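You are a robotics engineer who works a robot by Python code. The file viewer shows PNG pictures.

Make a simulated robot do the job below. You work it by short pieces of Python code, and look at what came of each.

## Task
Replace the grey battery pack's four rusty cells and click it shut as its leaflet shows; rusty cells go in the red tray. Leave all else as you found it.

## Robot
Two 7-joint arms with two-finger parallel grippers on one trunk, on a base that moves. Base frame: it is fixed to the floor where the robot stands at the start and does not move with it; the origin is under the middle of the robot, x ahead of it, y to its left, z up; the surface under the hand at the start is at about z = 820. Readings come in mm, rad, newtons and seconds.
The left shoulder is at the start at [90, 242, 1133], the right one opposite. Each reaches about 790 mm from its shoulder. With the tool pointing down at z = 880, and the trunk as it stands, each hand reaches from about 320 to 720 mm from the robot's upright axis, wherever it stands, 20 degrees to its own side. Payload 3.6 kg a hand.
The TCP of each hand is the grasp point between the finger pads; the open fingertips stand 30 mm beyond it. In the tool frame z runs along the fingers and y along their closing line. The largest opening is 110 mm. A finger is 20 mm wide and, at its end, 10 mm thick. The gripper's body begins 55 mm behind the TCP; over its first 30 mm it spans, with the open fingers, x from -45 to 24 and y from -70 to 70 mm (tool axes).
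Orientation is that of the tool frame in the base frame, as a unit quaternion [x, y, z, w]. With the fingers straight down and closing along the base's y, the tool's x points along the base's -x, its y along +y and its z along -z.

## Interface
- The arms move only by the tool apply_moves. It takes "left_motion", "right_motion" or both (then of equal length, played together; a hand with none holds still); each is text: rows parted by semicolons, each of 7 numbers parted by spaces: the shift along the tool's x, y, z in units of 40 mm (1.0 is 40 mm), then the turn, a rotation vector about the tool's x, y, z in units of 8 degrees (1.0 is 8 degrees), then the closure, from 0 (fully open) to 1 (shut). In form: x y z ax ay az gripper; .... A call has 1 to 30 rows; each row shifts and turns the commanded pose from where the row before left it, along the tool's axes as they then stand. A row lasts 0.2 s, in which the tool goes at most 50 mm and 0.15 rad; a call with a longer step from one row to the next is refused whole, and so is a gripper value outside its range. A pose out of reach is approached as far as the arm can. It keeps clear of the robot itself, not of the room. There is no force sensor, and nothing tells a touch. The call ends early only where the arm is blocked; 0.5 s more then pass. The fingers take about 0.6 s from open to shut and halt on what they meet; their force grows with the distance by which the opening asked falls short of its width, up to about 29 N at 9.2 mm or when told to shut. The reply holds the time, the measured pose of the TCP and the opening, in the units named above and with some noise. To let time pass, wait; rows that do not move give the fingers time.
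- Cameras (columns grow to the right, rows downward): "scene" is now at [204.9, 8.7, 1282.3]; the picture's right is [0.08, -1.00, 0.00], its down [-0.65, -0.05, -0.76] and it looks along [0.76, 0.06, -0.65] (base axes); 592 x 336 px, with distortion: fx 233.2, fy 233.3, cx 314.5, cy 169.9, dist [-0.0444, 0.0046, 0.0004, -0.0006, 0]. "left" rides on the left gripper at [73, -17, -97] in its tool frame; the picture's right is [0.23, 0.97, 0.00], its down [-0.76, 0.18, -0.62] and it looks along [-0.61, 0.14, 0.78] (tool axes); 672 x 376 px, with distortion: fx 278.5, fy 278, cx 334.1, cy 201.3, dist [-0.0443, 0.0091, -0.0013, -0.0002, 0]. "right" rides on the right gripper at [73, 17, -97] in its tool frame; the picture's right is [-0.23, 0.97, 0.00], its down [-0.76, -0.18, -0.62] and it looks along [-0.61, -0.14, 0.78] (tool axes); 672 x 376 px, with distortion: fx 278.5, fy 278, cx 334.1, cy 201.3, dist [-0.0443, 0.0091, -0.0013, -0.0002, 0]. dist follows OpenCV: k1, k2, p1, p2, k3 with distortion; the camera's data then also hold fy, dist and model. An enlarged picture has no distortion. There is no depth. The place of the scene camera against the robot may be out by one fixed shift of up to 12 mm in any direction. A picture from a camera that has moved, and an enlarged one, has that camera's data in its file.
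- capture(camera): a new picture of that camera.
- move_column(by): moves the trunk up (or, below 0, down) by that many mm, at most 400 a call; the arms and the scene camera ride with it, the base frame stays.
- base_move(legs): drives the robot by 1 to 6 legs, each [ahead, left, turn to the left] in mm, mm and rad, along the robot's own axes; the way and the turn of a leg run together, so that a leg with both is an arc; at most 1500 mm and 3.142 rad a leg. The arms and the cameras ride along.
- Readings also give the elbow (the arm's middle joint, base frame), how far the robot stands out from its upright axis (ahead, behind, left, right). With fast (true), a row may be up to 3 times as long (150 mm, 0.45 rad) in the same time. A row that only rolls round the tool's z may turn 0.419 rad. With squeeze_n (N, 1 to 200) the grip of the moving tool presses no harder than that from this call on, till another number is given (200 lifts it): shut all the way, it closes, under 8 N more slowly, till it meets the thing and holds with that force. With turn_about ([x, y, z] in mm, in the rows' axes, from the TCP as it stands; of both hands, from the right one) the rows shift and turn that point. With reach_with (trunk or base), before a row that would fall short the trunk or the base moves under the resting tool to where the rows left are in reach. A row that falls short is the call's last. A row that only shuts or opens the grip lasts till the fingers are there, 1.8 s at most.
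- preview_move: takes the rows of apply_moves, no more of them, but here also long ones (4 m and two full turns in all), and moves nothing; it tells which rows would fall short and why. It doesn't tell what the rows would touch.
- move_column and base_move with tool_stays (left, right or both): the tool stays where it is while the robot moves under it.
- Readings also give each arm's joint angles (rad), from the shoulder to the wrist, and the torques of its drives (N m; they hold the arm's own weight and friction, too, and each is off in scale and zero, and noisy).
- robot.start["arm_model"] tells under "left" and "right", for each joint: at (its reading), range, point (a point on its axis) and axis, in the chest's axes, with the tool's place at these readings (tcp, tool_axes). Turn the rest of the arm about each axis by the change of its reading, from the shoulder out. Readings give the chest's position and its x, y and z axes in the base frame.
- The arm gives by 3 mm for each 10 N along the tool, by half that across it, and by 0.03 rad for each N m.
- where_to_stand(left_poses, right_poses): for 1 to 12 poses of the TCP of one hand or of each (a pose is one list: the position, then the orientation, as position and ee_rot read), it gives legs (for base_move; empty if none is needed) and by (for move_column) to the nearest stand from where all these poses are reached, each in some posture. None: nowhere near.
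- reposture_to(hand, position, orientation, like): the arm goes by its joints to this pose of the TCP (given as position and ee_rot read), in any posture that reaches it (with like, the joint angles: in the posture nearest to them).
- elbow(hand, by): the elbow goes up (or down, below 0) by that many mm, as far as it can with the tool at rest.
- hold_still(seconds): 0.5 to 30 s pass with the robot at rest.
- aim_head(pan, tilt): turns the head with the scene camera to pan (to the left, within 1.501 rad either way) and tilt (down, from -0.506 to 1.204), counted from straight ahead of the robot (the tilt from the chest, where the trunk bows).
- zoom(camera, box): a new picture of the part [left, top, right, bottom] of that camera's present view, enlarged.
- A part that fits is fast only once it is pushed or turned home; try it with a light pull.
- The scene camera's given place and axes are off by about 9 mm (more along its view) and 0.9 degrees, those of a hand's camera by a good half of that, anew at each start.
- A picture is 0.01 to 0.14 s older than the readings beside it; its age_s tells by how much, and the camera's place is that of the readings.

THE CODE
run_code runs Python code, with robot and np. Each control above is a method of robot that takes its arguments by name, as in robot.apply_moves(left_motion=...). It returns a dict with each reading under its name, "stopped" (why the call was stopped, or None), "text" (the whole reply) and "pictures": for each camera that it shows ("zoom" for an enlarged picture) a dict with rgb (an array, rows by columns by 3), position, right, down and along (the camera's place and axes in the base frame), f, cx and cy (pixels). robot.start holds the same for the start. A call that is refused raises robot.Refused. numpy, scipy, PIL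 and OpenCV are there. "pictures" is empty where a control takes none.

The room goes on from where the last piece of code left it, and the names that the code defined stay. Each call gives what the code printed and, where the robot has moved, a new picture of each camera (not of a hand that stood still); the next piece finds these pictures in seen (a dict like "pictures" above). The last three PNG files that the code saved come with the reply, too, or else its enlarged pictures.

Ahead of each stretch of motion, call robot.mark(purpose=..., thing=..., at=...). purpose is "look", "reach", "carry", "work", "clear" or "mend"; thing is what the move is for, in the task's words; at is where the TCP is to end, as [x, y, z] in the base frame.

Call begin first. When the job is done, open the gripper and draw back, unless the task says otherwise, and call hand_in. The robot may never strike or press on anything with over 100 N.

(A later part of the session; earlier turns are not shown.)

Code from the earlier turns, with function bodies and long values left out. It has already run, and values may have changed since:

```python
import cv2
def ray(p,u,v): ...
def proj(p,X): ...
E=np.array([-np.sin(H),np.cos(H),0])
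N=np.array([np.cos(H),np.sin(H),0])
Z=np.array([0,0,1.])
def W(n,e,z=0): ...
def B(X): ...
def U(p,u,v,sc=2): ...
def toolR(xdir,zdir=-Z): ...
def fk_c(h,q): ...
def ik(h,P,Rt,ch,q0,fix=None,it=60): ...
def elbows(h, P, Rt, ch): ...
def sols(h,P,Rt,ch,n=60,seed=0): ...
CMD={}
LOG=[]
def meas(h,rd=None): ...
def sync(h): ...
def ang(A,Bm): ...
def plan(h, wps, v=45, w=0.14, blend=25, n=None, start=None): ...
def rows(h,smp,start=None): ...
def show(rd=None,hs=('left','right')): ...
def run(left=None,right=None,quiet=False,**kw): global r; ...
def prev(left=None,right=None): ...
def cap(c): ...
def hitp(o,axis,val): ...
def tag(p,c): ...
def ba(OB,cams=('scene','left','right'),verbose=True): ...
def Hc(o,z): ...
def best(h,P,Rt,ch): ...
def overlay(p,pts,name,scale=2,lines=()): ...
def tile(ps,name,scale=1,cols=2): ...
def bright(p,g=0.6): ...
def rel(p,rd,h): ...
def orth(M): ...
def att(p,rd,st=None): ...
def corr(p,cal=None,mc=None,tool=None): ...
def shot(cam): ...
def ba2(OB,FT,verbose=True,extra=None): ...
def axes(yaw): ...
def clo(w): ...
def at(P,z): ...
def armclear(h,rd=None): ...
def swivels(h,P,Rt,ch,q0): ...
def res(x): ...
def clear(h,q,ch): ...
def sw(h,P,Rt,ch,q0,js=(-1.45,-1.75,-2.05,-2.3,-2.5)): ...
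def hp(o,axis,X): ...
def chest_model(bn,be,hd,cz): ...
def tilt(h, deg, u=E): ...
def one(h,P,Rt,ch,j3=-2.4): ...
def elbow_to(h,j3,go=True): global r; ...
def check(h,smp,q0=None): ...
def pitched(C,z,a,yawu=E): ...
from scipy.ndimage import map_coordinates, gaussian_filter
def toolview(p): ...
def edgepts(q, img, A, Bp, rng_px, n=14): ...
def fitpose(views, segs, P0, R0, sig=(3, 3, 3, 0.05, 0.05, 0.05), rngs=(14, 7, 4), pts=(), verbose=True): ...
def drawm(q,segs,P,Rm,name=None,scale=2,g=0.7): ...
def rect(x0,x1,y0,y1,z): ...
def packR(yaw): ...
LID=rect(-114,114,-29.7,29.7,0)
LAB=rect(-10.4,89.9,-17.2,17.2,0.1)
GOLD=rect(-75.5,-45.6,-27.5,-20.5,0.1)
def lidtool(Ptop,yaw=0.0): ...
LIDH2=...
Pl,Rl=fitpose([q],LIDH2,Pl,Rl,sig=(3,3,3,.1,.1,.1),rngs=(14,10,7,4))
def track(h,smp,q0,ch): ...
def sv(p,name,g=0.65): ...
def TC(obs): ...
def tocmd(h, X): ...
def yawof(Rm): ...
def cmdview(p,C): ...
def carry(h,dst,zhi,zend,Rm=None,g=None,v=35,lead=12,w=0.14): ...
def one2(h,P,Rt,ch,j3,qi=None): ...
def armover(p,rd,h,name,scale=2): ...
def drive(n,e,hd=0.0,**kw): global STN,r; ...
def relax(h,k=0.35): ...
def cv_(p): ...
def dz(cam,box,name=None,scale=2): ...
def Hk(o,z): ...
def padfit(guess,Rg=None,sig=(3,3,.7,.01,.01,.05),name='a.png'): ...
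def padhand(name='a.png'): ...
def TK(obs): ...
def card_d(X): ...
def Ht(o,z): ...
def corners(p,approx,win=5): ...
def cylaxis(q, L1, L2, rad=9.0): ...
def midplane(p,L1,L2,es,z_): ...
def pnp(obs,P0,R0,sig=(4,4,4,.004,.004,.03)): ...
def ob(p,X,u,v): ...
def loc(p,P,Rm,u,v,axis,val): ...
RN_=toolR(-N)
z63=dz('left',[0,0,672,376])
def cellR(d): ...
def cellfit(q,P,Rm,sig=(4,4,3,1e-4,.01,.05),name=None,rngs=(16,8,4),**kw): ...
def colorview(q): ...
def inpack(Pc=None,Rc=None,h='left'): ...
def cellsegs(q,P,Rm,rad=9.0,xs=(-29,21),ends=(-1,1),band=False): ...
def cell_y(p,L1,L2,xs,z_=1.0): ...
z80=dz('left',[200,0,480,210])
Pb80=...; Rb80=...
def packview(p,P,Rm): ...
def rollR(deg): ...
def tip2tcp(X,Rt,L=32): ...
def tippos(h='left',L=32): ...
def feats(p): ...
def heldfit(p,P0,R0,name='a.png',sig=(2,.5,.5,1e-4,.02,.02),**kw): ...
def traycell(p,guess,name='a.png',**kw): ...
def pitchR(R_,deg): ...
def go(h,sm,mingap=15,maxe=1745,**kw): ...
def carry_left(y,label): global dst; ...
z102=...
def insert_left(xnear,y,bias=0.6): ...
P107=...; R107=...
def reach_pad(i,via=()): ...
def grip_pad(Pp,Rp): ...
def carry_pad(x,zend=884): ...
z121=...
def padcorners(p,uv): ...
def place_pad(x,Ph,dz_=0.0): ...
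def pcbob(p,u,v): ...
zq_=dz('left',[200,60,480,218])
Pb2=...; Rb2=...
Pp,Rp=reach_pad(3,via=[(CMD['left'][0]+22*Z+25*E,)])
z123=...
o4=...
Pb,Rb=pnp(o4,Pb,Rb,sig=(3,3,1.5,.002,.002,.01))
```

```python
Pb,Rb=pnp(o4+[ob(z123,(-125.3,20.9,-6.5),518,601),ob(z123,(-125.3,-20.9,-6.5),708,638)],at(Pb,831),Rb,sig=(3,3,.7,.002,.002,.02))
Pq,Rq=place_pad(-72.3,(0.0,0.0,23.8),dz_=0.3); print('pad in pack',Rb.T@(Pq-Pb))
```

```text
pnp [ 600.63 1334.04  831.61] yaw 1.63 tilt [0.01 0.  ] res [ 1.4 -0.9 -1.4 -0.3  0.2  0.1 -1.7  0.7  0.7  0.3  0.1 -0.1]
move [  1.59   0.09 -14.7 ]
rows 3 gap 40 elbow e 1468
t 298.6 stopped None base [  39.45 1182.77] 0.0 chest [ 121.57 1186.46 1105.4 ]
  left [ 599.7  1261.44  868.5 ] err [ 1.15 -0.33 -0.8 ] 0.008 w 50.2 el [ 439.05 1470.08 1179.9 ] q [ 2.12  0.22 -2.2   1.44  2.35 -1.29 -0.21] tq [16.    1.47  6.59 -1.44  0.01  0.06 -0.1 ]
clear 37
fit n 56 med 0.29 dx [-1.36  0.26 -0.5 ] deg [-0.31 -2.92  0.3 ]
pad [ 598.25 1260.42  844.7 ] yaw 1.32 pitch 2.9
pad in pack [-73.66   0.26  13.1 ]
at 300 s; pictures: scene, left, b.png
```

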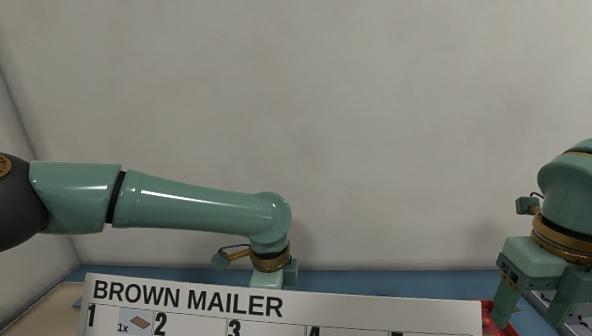

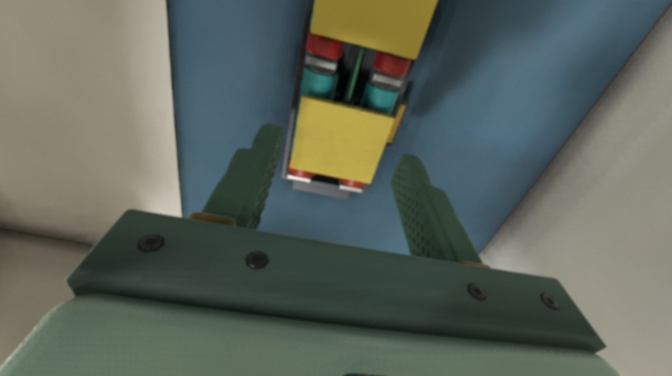

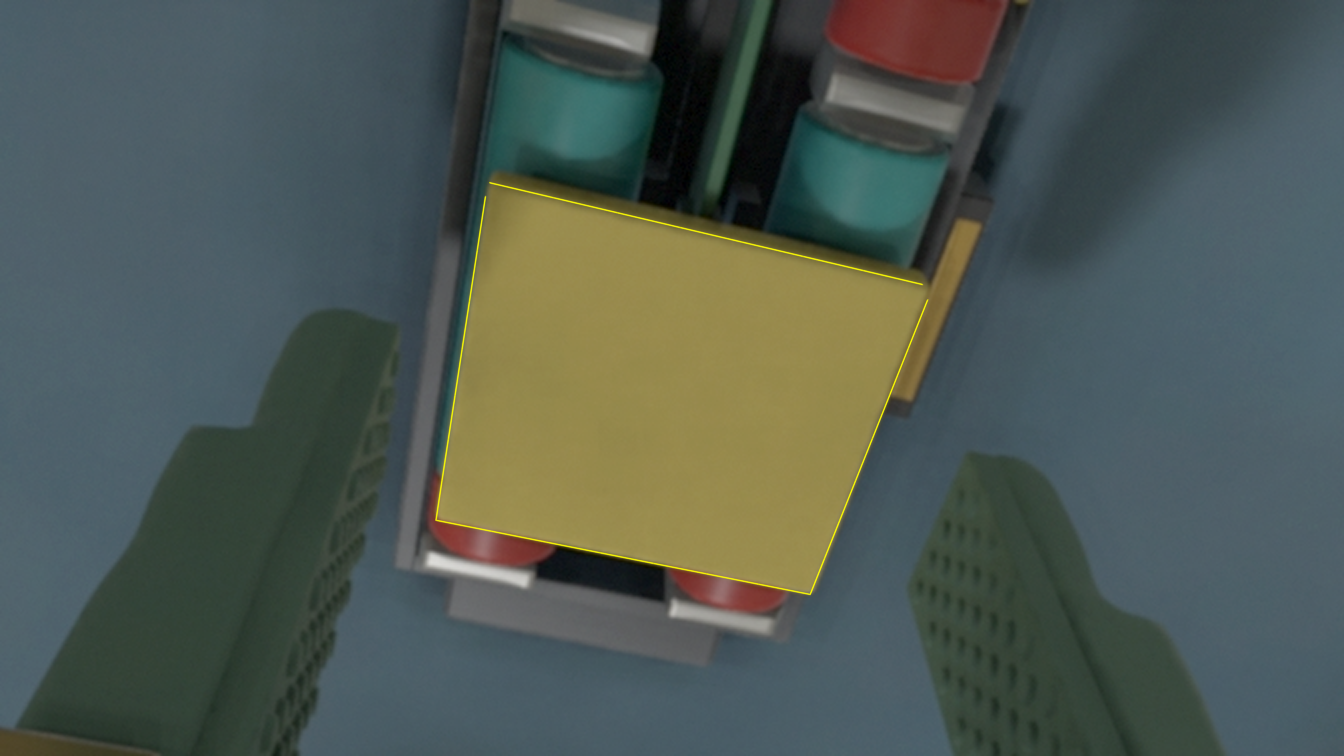

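```python
zq_=dz('left',[200,60,480,218]); zw=dz('left',[130,0,600,264]); sv(zw,'a.png')
Pb3,Rb3=pnp([ob(zq_,(-36.2,25.2,5),513,8),ob(zq_,(-36.2,10.3,5),651,42),ob(zq_,(-36.2,-10.3,5),829,91),ob(zq_,(-36.2,-25.2,5),959,123),ob(zq_,(-108.4,25.2,5),427,560),ob(zq_,(-108.4,10.3,5),531,579),ob(zq_,(-108.4,-10.3,5),671,607),ob(zq_,(-108.4,-25.2,5),771,626),ob(zq_,(-113.9,29.7,0),395,568),ob(zq_,(-113.9,-29.7,0),789,643)],Pb,Rb,sig=(3,3,3,.005,.005,.01))
print([np.round(loc(zq_,Pb3,Rb3,u,v,2,13.6),1) for u,v in [(486,195),(436,520),(811,594),(929,297)]])
def footline(p,P,Rm,xs,y0=91,rg=22):
    q=cv_(p); img=gaussian_filter(np.asarray(q['rgb']).astype(float),(1,1,0)); out=[]
    for t,a,m in edgepts(q,img,P+Rm@np.array([xs[0],y0,-9.5]),P+Rm@np.array([xs[1],y0,-9.5]),rg,n=24):
        o,w_=ray(q,*a); o=Rm.T@(o-P); w_=Rm.T@w_; out.append(o+w_*(-9.5-o[2])/w_[2])
    out=np.array(out); k=np.polyfit(out[:,0],out[:,1],1); print('foot n',len(out),'x',out[:,0].min().round(),out[:,0].max().round(),'slope deg',round(np.degrees(k[0]),2),'y mid',round(float(np.polyval(k,out[:,0].mean())),2),'at',round(out[:,0].mean()),'rms',round(float(np.std(out[:,1]-np.polyval(k,out[:,0]))),2)); return k
footline(zw,Pb3,Rb3,(-140,-10))
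P121,R121=pnp([ob(z121,(108.4,25.2,5),583,173),ob(z121,(108.4,10.3,5),685,196),ob(z121,(108.4,-10.3,5),812,233),ob(z121,(108.4,-25.2,5),908,254),ob(z121,(113.9,29.7,0),564,118),ob(z121,(113.9,-29.7,0),941,217),ob(z121,(36.2,25.2,5),512,570),ob(z121,(36.2,10.3,5),589,583)],Pb,Rb,sig=(4,4,4,.003,.003,.01))
footline(z121,P121,R121,(10,95))
print('foot corner',loc(z121,P121,R121,143,96,2,-9.5))
RRE=toolR(-E); lookR=W(590,1140,945)
smr=plan('right',[(W(590,930,1000),toolR(np.cos(.5)*N-np.sin(.5)*E),clo(90)),(W(592,1110,985),RRE,clo(95)),(lookR,RRE,clo(95))],v=40,blend=30)
q=check('right',smr); prev(right=smr)
print(LIDH2); print(LID,LAB,GOLD)
```

```text
pnp [ 599.53 1335.01  830.63] yaw 1.56 tilt [-0.07 -0.14] res [ 0.7  0.  -0.5  0.5  1.  -0.7 -0.8 -0.4 -0.3  0.1  0.1  0.8  0.5  0.5  0.1  0.6  0.1 -0.9 -1.2 -0.6]
[array([-53.4,  24.7,  13.6]), array([-96. ,  24.4,  13.6]), array([-95.9, -26.4,  13.6]), array([-53.1, -26.8,  13.6])]
foot n 20 x -133.0 -28.0 slope deg -1.92 y mid 99.71 at -78 rms 0.46
pnp [ 600.87 1335.11  831.65] yaw 1.28 tilt [0.02 0.03] res [ 0.6 -0.2 -0.9  1.   1.5 -0.5 -0.5  0.8 -0.6 -0.6  0.1  0.1  0.4 -0.5 -0.   0.3]
foot n 24 x 11.0 91.0 slope deg -2.51 y mid 95.38 at 51 rms 0.02
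foot corner [100.    92.95  -9.5 ]
right rows 14 min card gap 58 at row 7 max elbow e 891 end elbow [ 443.4   890.61 1141.03] end q [ 1.93  0.26 -1.67  1.41 -2.02  1.85  2.13] min lim 0.58
every row is in reach
[((-55, -29.7, 0), (70, -29.7, 0)), ((-55, 29.7, 0), (70, 29.7, 0)), ((-10.4, -17.2, 0.1), (70, -17.2, 0.1)), ((-10.4, 17.2, 0.1), (70, 17.2, 0.1)), ((-10.4, 17.2, 0.1), (-10.4, -17.2, 0.1)), ((-45.6, -27.5, 0.1), (-45.6, -20.5, 0.1)), ((-75.5, -20.5, 0.1), (-75.5, -27.5, 0.1))]
[((-114, -29.7, 0), (114, -29.7, 0)), ((114, -29.7, 0), (114, 29.7, 0)), ((114, 29.7, 0), (-114, 29.7, 0)), ((-114, 29.7, 0), (-114, -29.7, 0))] [((-10.4, -17.2, 0.1), (89.9, -17.2, 0.1)), ((89.9, -17.2, 0.1), (89.9, 17.2, 0.1)), ((89.9, 17.2, 0.1), (-10.4, 17.2, 0.1)), ((-10.4, 17.2, 0.1), (-10.4, -17.2, 0.1))] [((-75.5, -27.5, 0.1), (-45.6, -27.5, 0.1)), ((-45.6, -27.5, 0.1), (-45.6, -20.5, 0.1)), ((-45.6, -20.5, 0.1), (-75.5, -20.5, 0.1)), ((-75.5, -20.5, 0.1), (-75.5, -27.5, 0.1))]
at 300 s; pictures: scene, a.png
```

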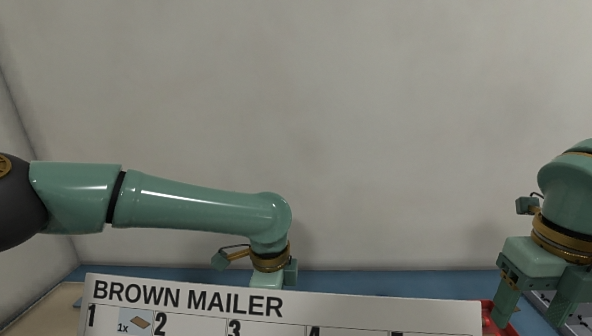

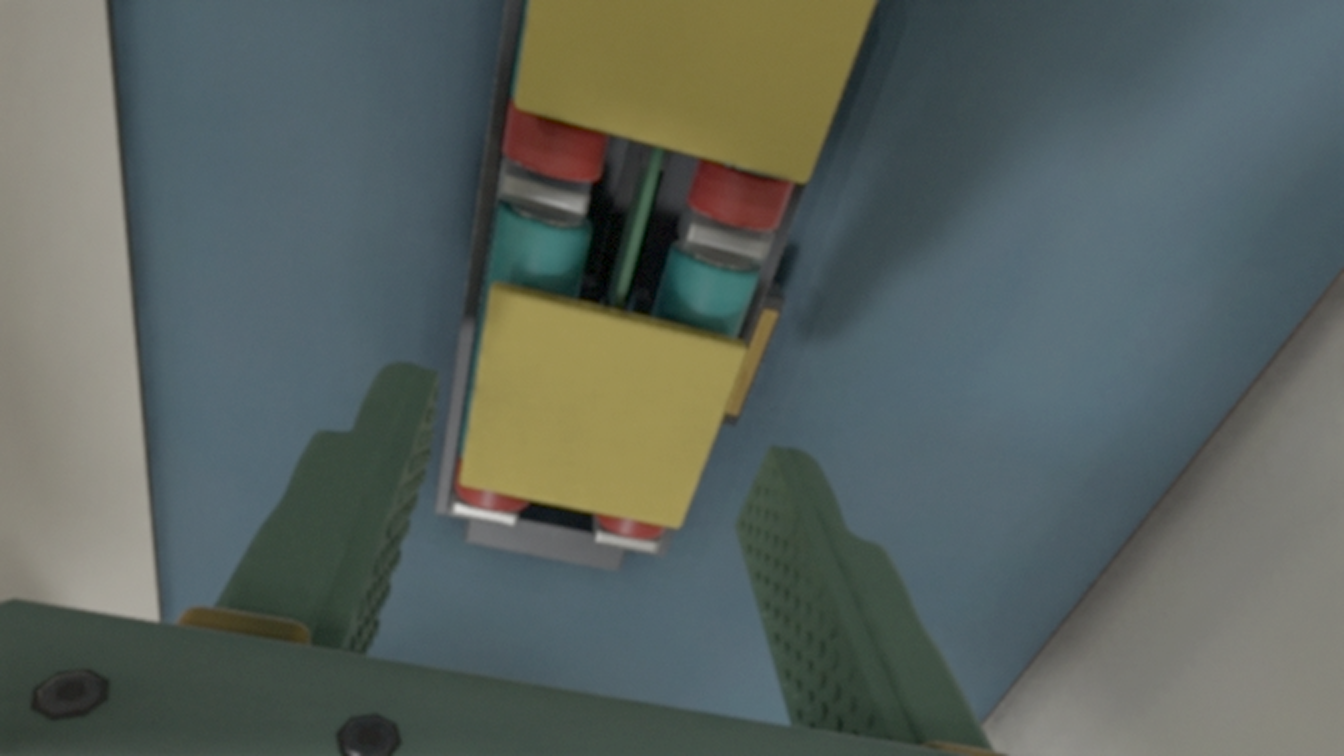

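```python
def footline(p,P,Rm,xs,rg=8,z_=-9.5,verbose=True):
    q=cv_(p); img=gaussian_filter(np.asarray(q['rgb']).astype(float),(1,1,0)); out=[]; f=lambda x:97.2-0.035*x
    for t,a,m in edgepts(q,img,P+Rm@np.array([xs[0],f(xs[0]),z_]),P+Rm@np.array([xs[1],f(xs[1]),z_]),rg,n=30):
        o,w_=ray(q,*a); o=Rm.T@(o-P); w_=Rm.T@w_; out.append(o+w_*(z_-o[2])/w_[2])
    out=np.array(out); k=np.polyfit(out[:,0],out[:,1],1)
    if verbose: print('foot n',len(out),'slope deg',round(np.degrees(k[0]),2),'y mid',round(float(np.polyval(k,out[:,0].mean())),2),'at',round(out[:,0].mean()),'rms',round(float(np.std(out[:,1]-np.polyval(k,out[:,0]))),2))
    return k
footline(zw,Pb3,Rb3,(-140,-15)); footline(z121,P121,R121,(5,95))
Pb,Rb=Pb3,packR(yawof(Rb3))
hv=W(599,1508,900)
robot.mark(purpose='reach',thing='lid of the battery pack',at=list(map(float,at(hv,856))))
P_=CMD['left'][0]
sml=plan('left',[(at(P_,925)+25*E,),(W(605,1430,928),toolR(np.cos(.7)*E-np.sin(.7)*N),clo(67)),(at(hv,920),RN_,clo(67)),(hv,RN_,clo(67))],v=40,blend=20,n=15)
smr=plan('right',[(W(590,930,1000),toolR(np.cos(.5)*N-np.sin(.5)*E),clo(90)),(W(592,1110,985),RRE,clo(95)),(lookR,RRE,clo(95))],v=40,blend=30,n=15)
check('left',sml); check('right',smr); prev(left=sml,right=smr)
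```

```text
foot n 28 slope deg -2.29 y mid 101.69 at -82 rms 0.02
foot n 30 slope deg -2.5 y mid 95.43 at 50 rms 0.03
left rows 15 min card gap 53 at row 0 max elbow e 1640 end elbow [ 357.05 1639.75 1176.45] end q [ 2.2   0.82 -2.23  1.56  2.28 -1.45  1.02] min lim 0.3
right rows 15 min card gap 58 at row 8 max elbow e 891 end elbow [ 443.41  890.6  1140.97] end q [ 1.93  0.26 -1.67  1.41 -2.02  1.85  2.13] min lim 0.58
every row is in reach
at 300 s; pictures: scene
```

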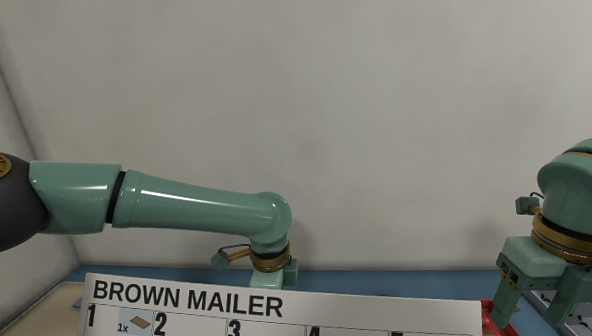

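```python
run(left=sml,right=smr); print(armclear('left'),armclear('right'))
z124=dz('left',[130,0,600,264]); sv(z124,'a.png')
z125=dz('right',[240,60,460,230]); sv(z125,'b.png')
```

```text
t 303.6 stopped None base [  39.45 1182.77] 0.0 chest [ 119.24 1186.48 1108.9 ]
  left [ 597.06 1508.24  901.7 ] err [-1.94  0.24  1.7 ] 0.005 w 67.3 el [ 354.61 1643.82 1168.6 ] q [ 2.17  0.85 -2.17  1.57  2.27 -1.51  1.06] tq [14.43 -2.52  7.47 -0.83  0.04  0.06 -0.13]
  right [ 591.   1141.55  944.4 ] err [ 1.    1.55 -0.6 ] 0.005 w 95.0 el [ 445.26  889.13 1140.1 ] q [ 1.93  0.26 -1.66  1.41 -2.04  1.87  2.12] tq [19.02 -0.32  7.77  1.32 -0.05  0.02 -0.02]
95 64
at 304 s; pictures: scene, right, left, a.png, b.png
```

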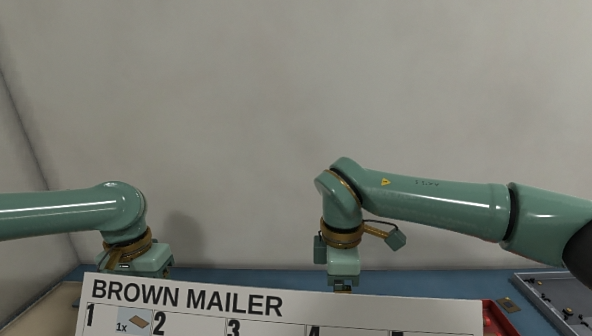

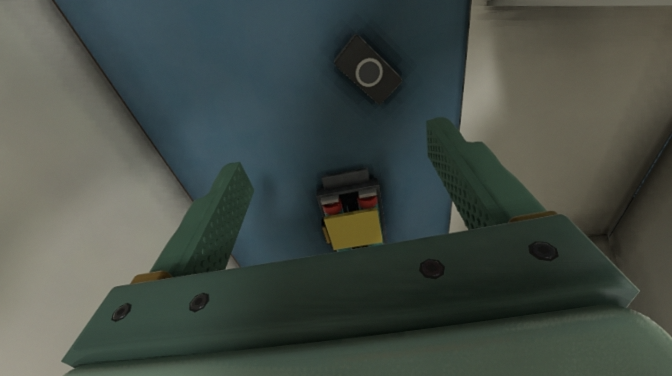

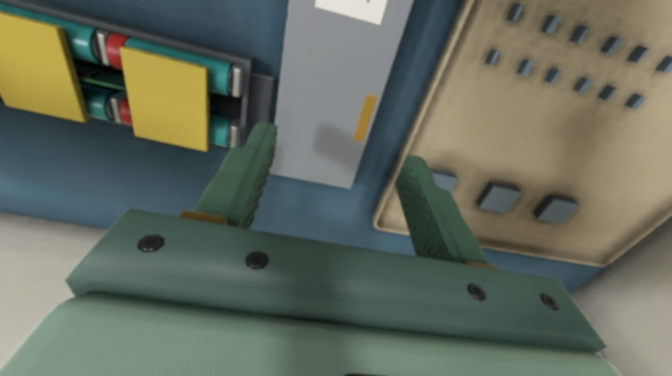

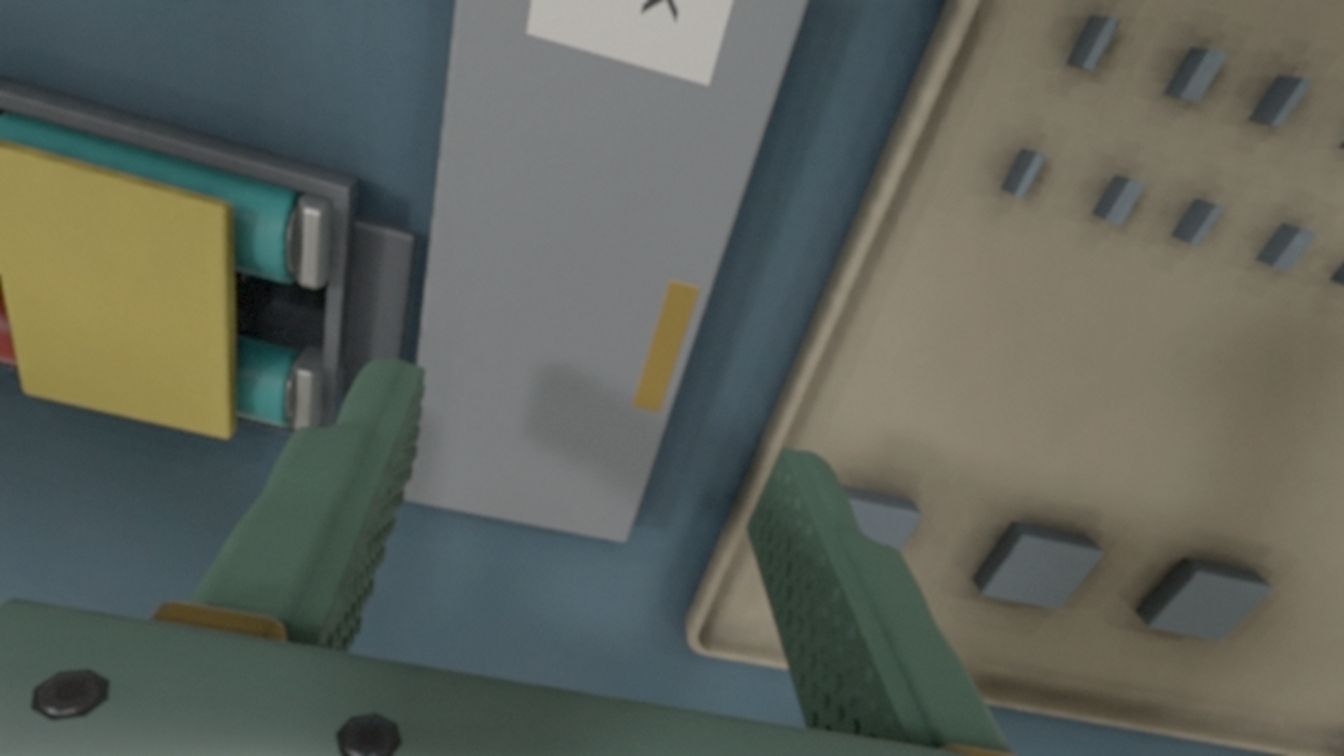

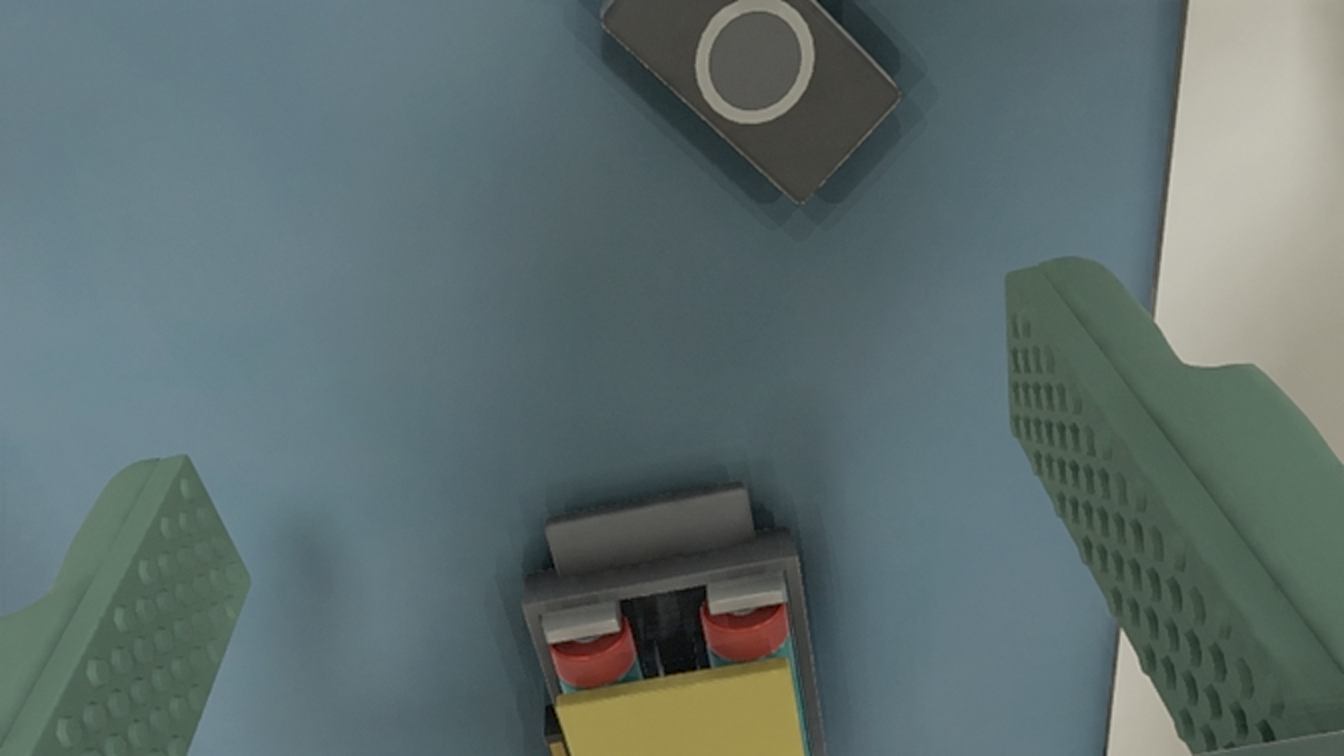

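```python
PL,RL=pnp([ob(z124,(-10.4,17.2,.1),527,34),ob(z124,(-10.4,-17.2,.1),709,86),ob(z124,(-45.6,-20.5,.1),670,280),ob(z124,(-45.6,-27.5,.1),699,288),ob(z124,(-75.5,-27.5,.1),659,412),ob(z124,(-75.5,-20.5,.1),633,407),ob(z124,(-114,-29.7,0),628,542)],W(599,1508,836.5),packR(-np.pi/2),sig=(4,4,1.5,.003,.003,.03))
SG=[((-110,-29.7,0),(10,-29.7,0)),((-60,29.7,0),(10,29.7,0)),((-114,-27,0),(-114,27,0)),LAB[3]]+GOLD
PL,RL=fitpose([cv_(z124)],SG,PL,RL,sig=(2,2,1,.003,.003,.01),rngs=(5,3)); print(B(PL),np.degrees(yawof(RL)))
drawm(cv_(z124),SG,PL,RL,'a.png')
print('tab',Hk(U(z124,414,236),824),'tray rim',Hk(U(z124,835,270),828))
print(Pl,Rl)
for rd in LOG:
    P,Rm=meas('left',rd); w_=rd['left_gripper_width']
    if 56<w_<60.5 and rd['time_s']<90: print(rd['time_s'],B(P),w_,np.round(B(Rm[:,0]),2))
```

```text
pnp [ 529.19 1497.68  832.93] yaw -90.27 tilt [ 0.01 -0.01] res [-0.4  0.1  0.2 -0.  -0.1  0.2  1.  -0.   0.8  0.3 -0.4 -0.3 -0.5 -0. ]
fit n 101 med 0.23 dx [0.15 0.28 0.85] deg [ 0.02 -0.2  -0.02]
[ 529.04 1497.39  833.78] -90.25515529398074
tab [ 581.   1463.17  824.  ] tray rim [ 565.62 1553.71  828.  ]
[-1.04 -0.18 16.45] [[ 0.96 -0.   -0.29]
 [ 0.   -1.    0.01]
 [-0.29 -0.01 -0.96]]
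61.9 [ 653.93 1349.62  865.9 ] 59.2 [ 0.22  0.98 -0.  ]
63.0 [ 653.89 1349.75  872.9 ] 59.2 [ 0.22  0.98 -0.  ]
64.6 [ 654.87 1349.94  873.1 ] 59.2 [ 0.22  0.98 -0.  ]
66.1 [ 655.36 1350.26  872.2 ] 59.2 [ 0.22  0.98 -0.  ]
68.3 [ 595.39 1325.3   864.7 ] 59.2 [0. 1. 0.]
70.1 [ 593.77 1325.86  864.5 ] 59.2 [-0.    1.   -0.01]
71.2 [ 593.02 1325.45  869.6 ] 59.5 [-0.    1.    0.01]
72.3 [ 592.92 1326.16  877.9 ] 59.5 [-0.    1.   -0.04]
73.8 [ 594.38 1327.34  907.4 ] 59.2 [ 0.    0.99 -0.12]
76.6 [ 596.92 1383.32  924.8 ] 59.2 [ 0.01  0.93 -0.38]
79.8 [ 595.1  1504.42  890.9 ] 59.2 [-0.96  0.   -0.29]
81.3 [ 592.46 1507.92  852.3 ] 59.5 [-0.95 -0.01 -0.3 ]
at 304 s; pictures: a.png
```

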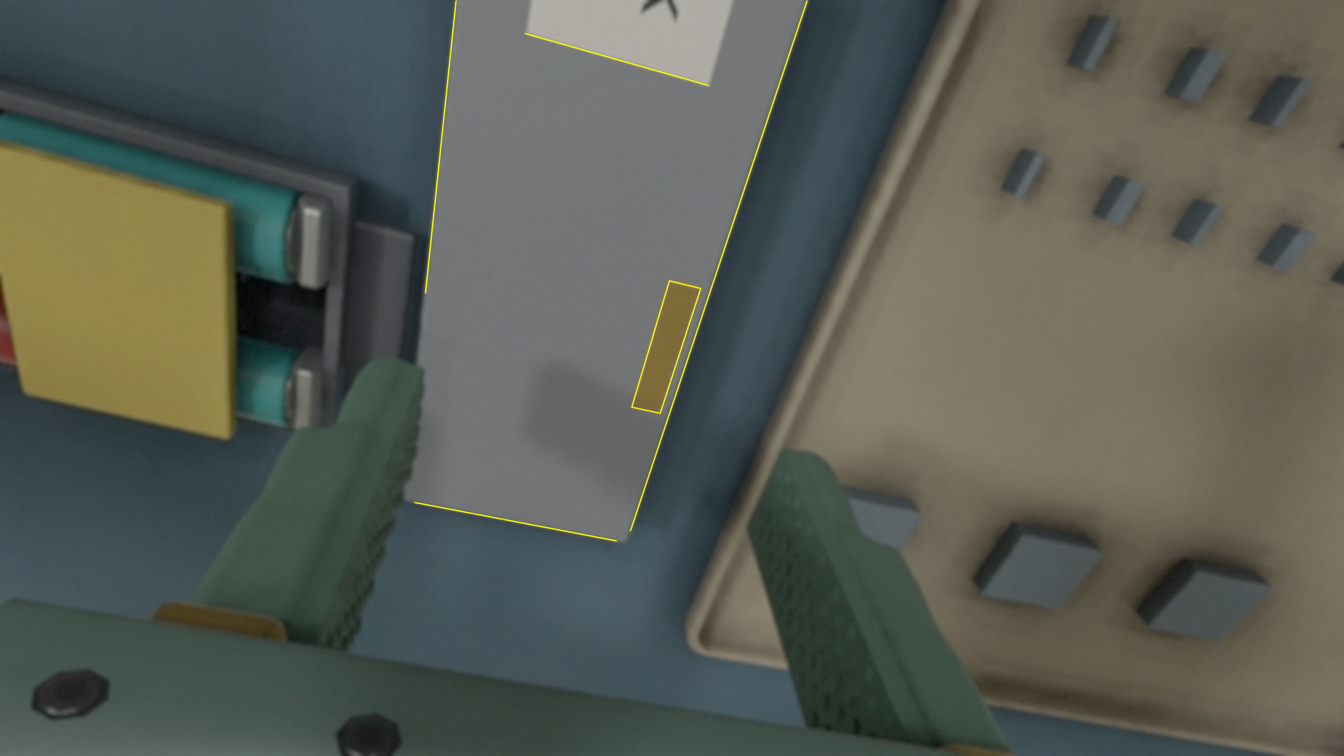

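```python
print('t183 far corners',Hk(U(z63,620,247),836),Hk(U(z63,603,347),836),'near',Hk(U(z63,153,163),836))
out=[]
for i,rd in enumerate(LOG):
    P,Rm=meas('left',rd)
    if 79<rd['time_s']<125:
        print(i,rd['time_s'],B(P),rd['left_gripper_width'],np.round(B(Rm[:,0]),2),list(rd.get('pictures',{}).keys()),B([*rd['robot x, y, heading'][:2],0])[:2])
```

```text
t183 far corners [ 639.95 1534.42  836.  ] [ 639.69 1470.25  836.  ] near [ 413.1  1528.45  836.  ]
17 79.8 [ 595.1  1504.42  890.9 ] 59.2 [-0.96  0.   -0.29] [] [  34.87 1334.42]
18 81.3 [ 592.46 1507.92  852.3 ] 59.5 [-0.95 -0.01 -0.3 ] [] [  34.87 1334.42]
19 81.9 [ 592.6  1507.74  851.4 ] 67.0 [-0.96  0.   -0.29] [] [  34.96 1334.37]
20 85.3 [ 597.28 1404.04  904.2 ] 63.0 [-0.  1.  0.] [] [  34.87 1334.42]
21 87.8 [ 595.03 1405.13  867.  ] 50.4 [-0.  1.  0.] [] [  34.87 1334.42]
22 88.5 [ 595.86 1403.39  880.8 ] 50.4 [-0.01  1.    0.  ] [] [  34.87 1334.42]
23 89.7 [ 596.08 1403.62  880.7 ] 50.4 [-0.01  1.    0.  ] [] [  34.96 1334.37]
24 91.8 [ 627.73 1596.39  867.6 ] 50.4 [-0.01  1.    0.  ] [] [  34.96 1334.37]
25 93.1 [ 629.34 1592.38  854.4 ] 61.4 [-0.01  1.    0.  ] [] [  34.87 1334.42]
26 94.1 [ 620.65 1579.7   903.1 ] 61.4 [-0.01  1.    0.  ] [] [  34.87 1334.42]
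27 95.5 [ 621.38 1502.03  903.5 ] 61.4 [-0.01  1.    0.  ] [] [  35.61 1252.4 ]
28 97.2 [ 593.31 1333.63  900.  ] 62.4 [ 0.  1. -0.] [] [  35.65 1252.71]
29 99.6 [ 594.26 1329.17  869.3 ] 50.5 [0. 1. 0.] [] [  35.65 1252.71]
30 102.6 [ 630.48 1646.38  870.3 ] 50.5 [0. 1. 0.] [] [  35.65 1252.71]
31 103.7 [ 624.17 1646.88  857.7 ] 61.4 [0. 1. 0.] [] [  35.65 1252.71]
32 106.6 [ 592.55 1277.9   907.5 ] 62.4 [ 0.    0.98 -0.21] [] [  35.56 1252.76]
33 108.8 [ 593.47 1269.46  874.7 ] 50.4 [ 0.01  0.98 -0.21] [] [  35.65 1252.71]
34 112.2 [ 625.7 1705.8  870.7] 50.4 [ 0.01  1.   -0.  ] [] [  35.56 1252.76]
35 113.5 [ 625.06 1702.89  853.8 ] 61.3 [ 0.  1. -0.] [] [  35.65 1252.71]
36 116.0 [ 642.62 1411.87 1006.2 ] 61.3 [0. 1. 0.] [] [  35.56 1252.76]
37 117.8 [ 648.09 1539.98 1006.7 ] 61.3 [0.02 1.   0.  ] [] [  38.78 1395.52]
38 119.7 [ 648.04 1540.34 1006.6 ] 61.3 [0.02 1.   0.  ] [] [  38.69 1395.34]
39 121.2 [ 648.13 1540.3  1006.5 ] 61.3 [0.02 1.   0.  ] [] [  38.78 1395.29]
40 122.3 [ 648.04 1540.34 1006.5 ] 61.3 [0.02 1.   0.  ] [] [  38.69 1395.34]
at 304 s; pictures: none, as the robot has not moved
```

```python
names=['z25l','z26','z26b','z26c','z27','zlid','z28a','z29']
ims=[]
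for k in names:
    p=globals()[k]
    try:
        print(k,p['cam'],B(p['tool'][0]) if 'tool' in p else None,np.asarray(p['rgb']).shape)
        im=cv2.resize(bright(p,0.7),(672,378)).copy(); cv2.putText(im,k,(8,24),0,.8,(255,255,0),2); ims.append(im)
    except Exception as ex: print(k,type(p),ex)
tile(ims,'a.png')
```

```text
z25l left [ 592.46 1507.92  852.3 ] (378, 672, 3)
z26 left [ 597.28 1404.04  904.2 ] (378, 672, 3)
z26b left [ 597.28 1404.04  904.2 ] (378, 672, 3)
z26c left [ 597.28 1404.04  904.2 ] (378, 672, 3)
z27 left [ 627.73 1596.39  867.6 ] (378, 672, 3)
zlid left [ 621.38 1502.03  903.5 ] (378, 672, 3)
z28a left [ 593.31 1333.63  900.  ] (378, 672, 3)
z29 left [ 630.48 1646.38  870.3 ] (378, 672, 3)
at 304 s; pictures: a.png
```

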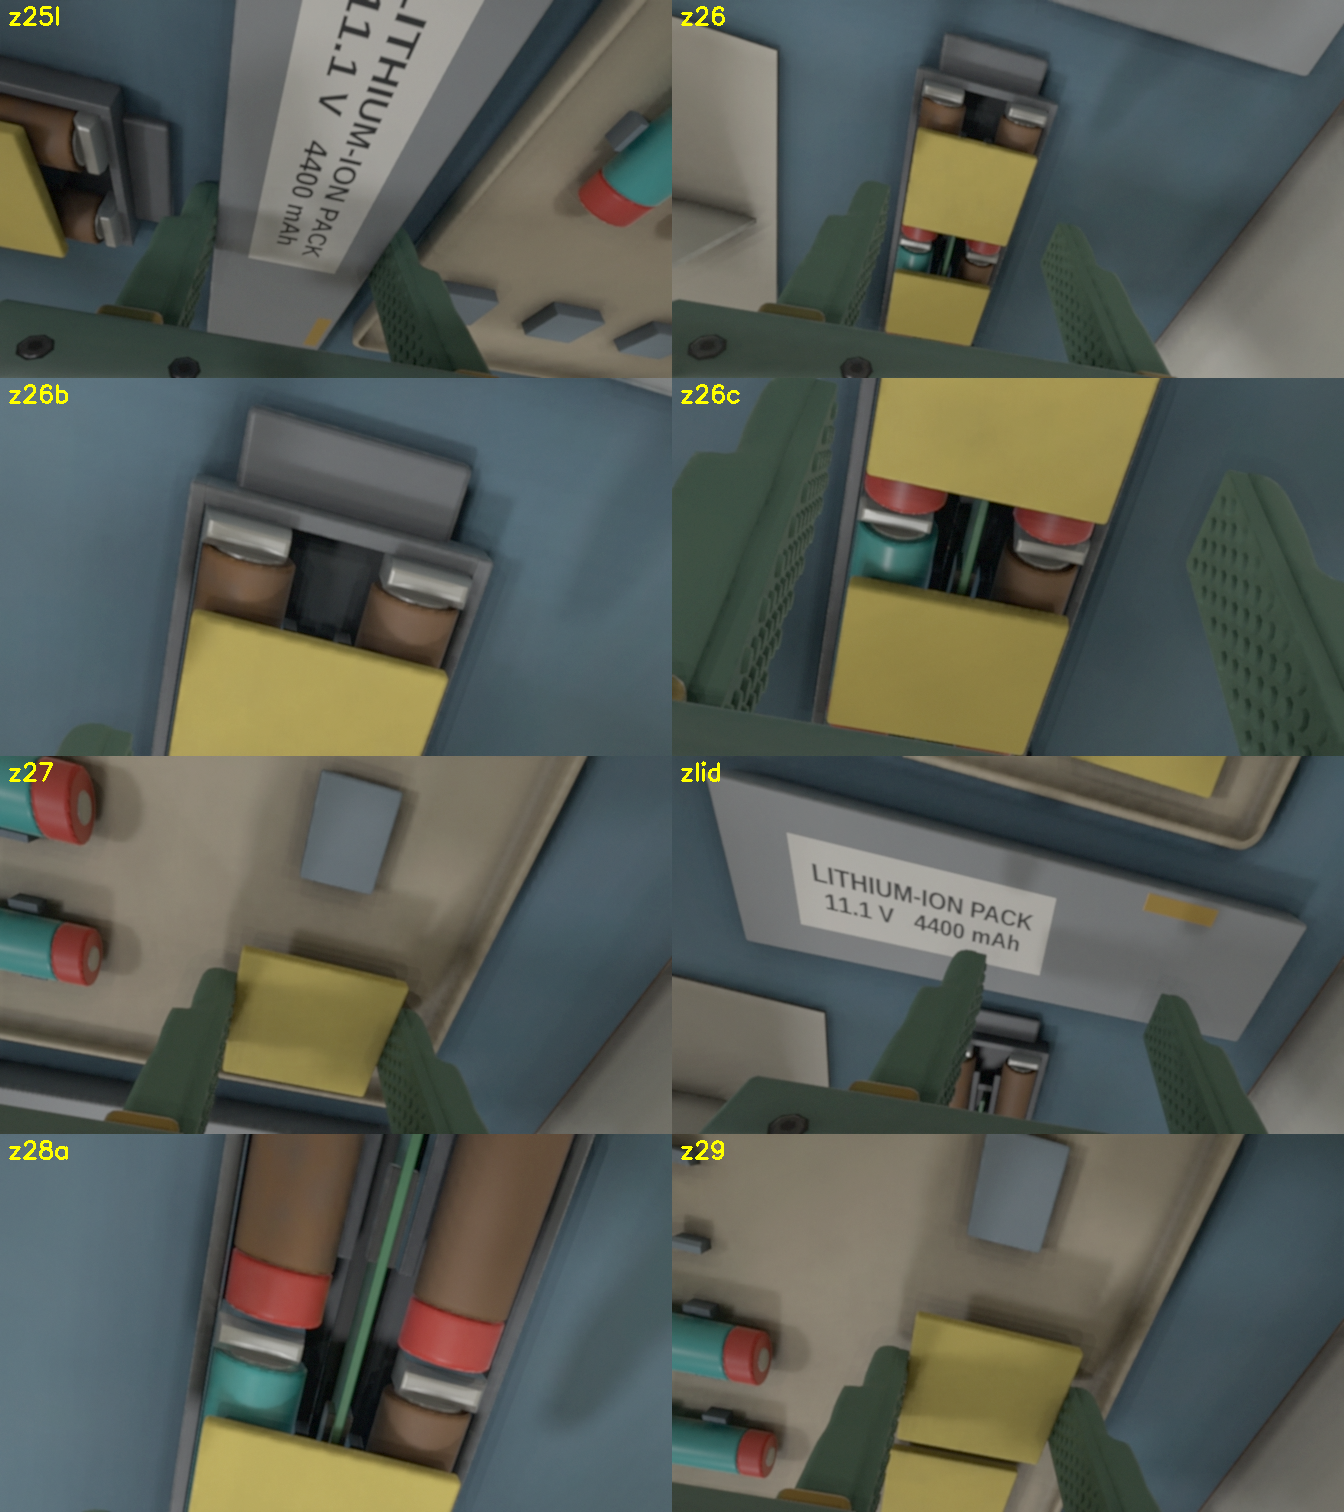

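```python
cand=[(k,v) for k,v in globals().items() if isinstance(v,dict) and 'rgb' in v and 'tool' in v and k.startswith('z') and k[1:3].isdigit() and 29<int(k[1:3])<64]
ims=[]
old=[W(599+a,1508+b,837) for a,b in [(-114,-30),(114,-30),(114,30),(-114,30)]]; new=[W(528+a,1498+b,837) for a,b in [(-114,-30),(114,-30),(114,30),(-114,30)]]
for k,p in cand:
    q=corr(p); Hh_,Ww=np.asarray(p['rgb']).shape[:2]
    pts=np.array([W(n_,e_,837) for n_ in np.linspace(420,710,8) for e_ in (1470,1500,1535)])
    uv=np.atleast_2d(proj(q,pts)); fr=((pts-q['position'])@np.array(q['along'])>0)
    ins=(fr&(uv[:,0]>0)&(uv[:,0]<Ww)&(uv[:,1]>0)&(uv[:,1]<Hh_)).sum()
    print(k,p['cam'],B(p['tool'][0]),ins)
    if ins>=3:
        im=bright(p,.7).copy()
        for pl,c in ((old,(255,255,0)),(new,(255,0,255))):
            for A,Bp in zip(pl,pl[1:]+pl[:1]):
                u=np.atleast_2d(proj(q,A+np.linspace(0,1,10)[:,None]*(Bp-A)))
                if np.abs(u).max()<5000: cv2.polylines(im,[np.round(u).astype(np.int32)],False,c,1,cv2.LINE_AA)
        im=cv2.resize(im,(448,252)); cv2.putText(im,k,(8,24),0,.8,(255,255,0),2); ims.append(im)
print(len(ims)); tile(ims[:15],'a.png',cols=3)
```

```text
z30a left [ 592.55 1277.9   907.5 ] 0
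z30b left [ 592.55 1277.9   907.5 ] 0
z31 left [ 625.7 1705.8  870.7] 0
z31r right [ 595.85 1055.88  983.8 ] 0
z32 left [ 642.62 1411.87 1006.2 ] 2
z33 right [ 594.62 1183.46  983.  ] 0
z33b right [ 594.62 1183.46  983.  ] 0
z34 right [ 579.25 1238.01  894.9 ] 0
z35 right [ 577.21 1239.55  867.8 ] 0
z36 right [ 577.76 1239.06  885.2 ] 0
z37 right [603.6 842.6 893. ] 0
z38 right [602.33 837.66 858.7 ] 0
z39 right [ 610.91 1244.68  897.9 ] 0
z40 right [ 609.72 1240.37  872.2 ] 0
z41 right [ 576.18 1233.05  877.9 ] 0
z42 right [ 575.69 1232.95  877.6 ] 0
z43 right [ 578.29 1236.03  863.2 ] 0
z44 right [ 577.88 1236.11  863.1 ] 0
z45 right [ 576.48 1428.55  887.6 ] 9
z46 right [ 579.04 1431.09  862.4 ] 2
z47 right [ 577.48 1430.84  868.2 ] 3
z48 right [ 580.19 1432.08  890.3 ] 3
z49 right [565.48 889.16 877.  ] 0
z50 right [568.88 888.84 862.1 ] 0
z51 right [ 612.95 1430.67  884.2 ] 8
z52 right [ 614.29 1430.69  863.2 ] 1
z53 right [ 615.5  1430.44  899.7 ] 7
z54 right [532.   887.92 875.2 ] 0
z55 right [ 615.47 1335.57  926.8 ] 7
z56 right [ 614.92 1329.62  882.4 ] 0
z57 right [ 611.5  1334.94  868.7 ] 0
z57a right [ 611.5  1334.94  868.7 ] 0
z57b right [ 611.5  1334.94  868.7 ] 4
z58 right [ 611.99 1334.81  868.6 ] 0
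z59 right [ 614.45 1334.84  872.9 ] 0
z60 right [ 611.82 1337.45  894.6 ] 0
z61 right [495.05 860.25 878.7 ] 0
z62 right [495.67 861.29 867.8 ] 0
z63 left [ 659.83 1576.63 1008.6 ] 24
8
at 304 s; pictures: a.png
```

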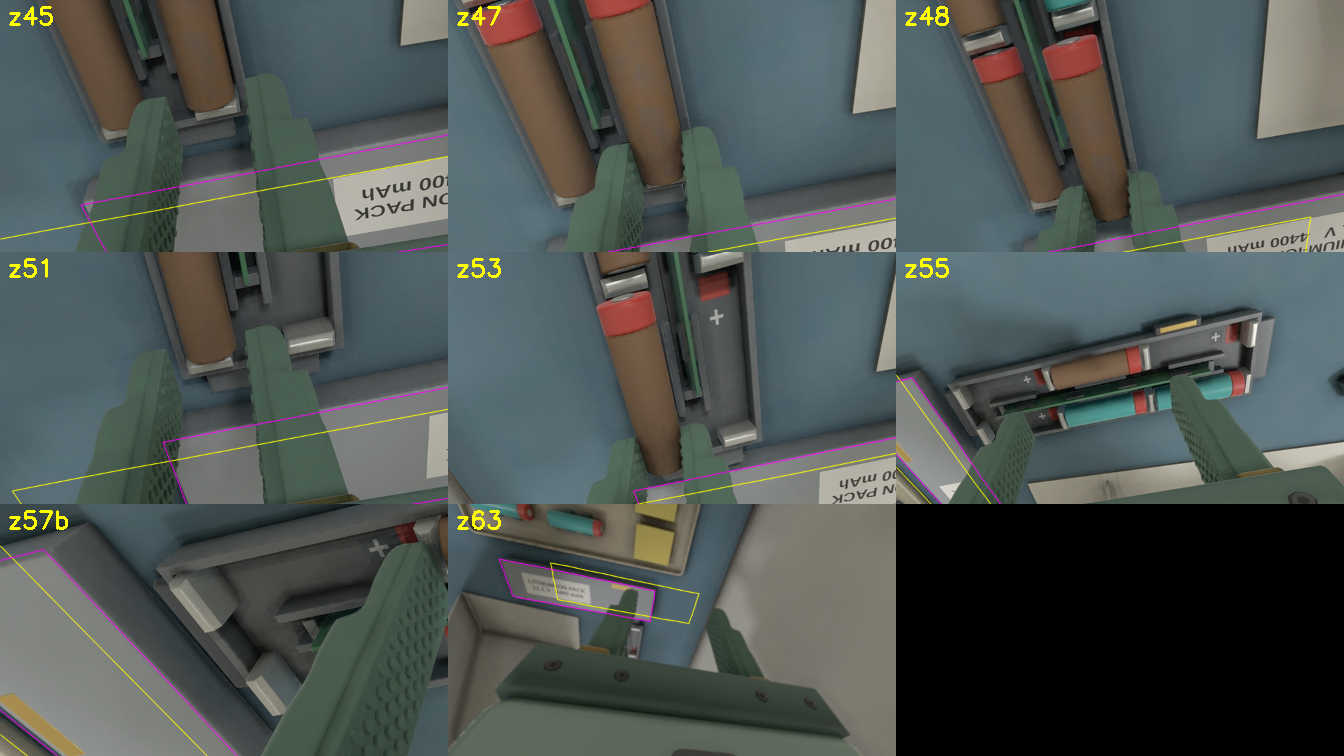

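```python
BODY=np.array([[x,y,z] for x in (-45,24) for y in (-70,0,70) for z in (-55,-85,-110)]+[[x,y,z] for x in (50,98) for y in (-45,12) for z in (-75,-125)]+[[45*np.cos(a),45*np.sin(a),z] for a in np.arange(0,6.28,.78) for z in (-130,-200)],float)
def bodygap(sm): 
    g=[card_d(P+BODY@Rm.T).min() for P,Rm,_ in sm]; print('hand gap to card',round(min(g)),'row',int(np.argmin(g))); return min(g)
Rg=toolR(at(RL[:,0],0)); gp=PL+19*Z
robot.mark(purpose='reach',thing='lid of the battery pack',at=list(map(float,gp)))
sm=plan('left',[(at(gp,893)+5*N,Rg,clo(70)),(at(gp,874),Rg,clo(70))],v=30,blend=15)
bodygap(sm+[(gp,Rg,0)]); check('left',sm+[(gp,Rg,0)])
```

```text
hand gap to card 15 row 2
left rows 5 min card gap 43 at row 3 max elbow e 1676 end elbow [ 326.58 1675.05 1145.84] end q [ 2.12  0.99 -2.19  1.88  2.04 -1.4   1.23] min lim 0.36
at 304 s; pictures: none, as the robot has not moved
```

```python
X=gp+BODY@Rg.T; d=card_d(X)
for i in np.argsort(d)[:5]: print(BODY[i],B(X[i]),round(d[i]))
zs=dz('scene',[60,170,260,336]); sv(zs,'a.png')
q=corr(zs) if False else zs
```

```text
[  98.  -45. -125.] [ 431.24 1451.95  977.78] 25
[ 98. -45. -75.] [ 431.24 1451.95  927.78] 48
[  30.59  -33.   -200.  ] [ 498.59 1464.26 1052.78] 49
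[  44.96   -1.94 -200.  ] [ 484.09 1495.25 1052.78] 63
[  50.  -45. -125.] [ 479.24 1452.17  977.78] 64
at 304 s; pictures: a.png
```

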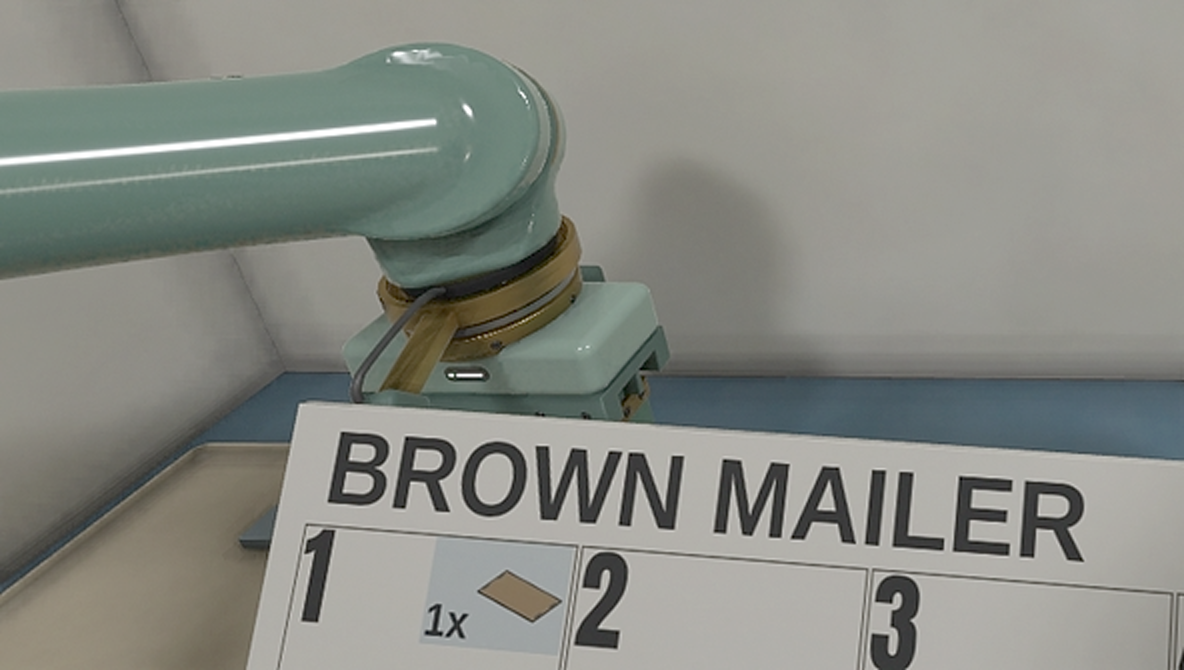

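```python
sm=plan('left',[(W(575,1503,882),Rg,clo(70)),(at(gp,876)+8*N,Rg,clo(70)),(at(gp,868),Rg,clo(70))],v=24,blend=8)
bodygap(sm); go('left',sm)
z126=dz('left',[130,0,600,264])
SG2=[((-55,-29.7,0),(65,-29.7,0)),((12,29.7,0),(65,29.7,0)),LAB[3],((-10.4,-17.2,.1),(65,-17.2,.1)),((-10.4,17.2,.1),(65,17.2,.1)),GOLD[1]]
PL,RL=fitpose([cv_(z126)],SG2,PL,RL,sig=(3,3,2,.005,.005,.015),rngs=(12,6,3)); print(B(PL),np.degrees(yawof(RL)))
drawm(cv_(z126),SG2+GOLD,PL,RL,'a.png')
```

```text
hand gap to card 18 row 4
rows 5 gap 44 elbow e 1676
t 305.1 stopped None base [  39.45 1182.77] 0.0 chest [ 119.87 1186.17 1106.2 ]
  left [ 527.76 1495.68  869.  ] err [-1.28 -1.71  1.  ] 0.005 w 70.2 el [ 322.61 1680.53 1152.2 ] q [ 2.16  1.01 -2.16  1.91  2.08 -1.47  1.26] tq [11.91 -1.94  7.74  0.06  0.13 -0.05 -0.1 ]
clear 42
fit n 84 med 0.18 dx [ 0.39 -1.3   1.12] deg [0.03 0.04 0.27]
[ 528.65 1498.69  834.89] -90.52699615031109
at 305 s; pictures: scene, left, a.png
```

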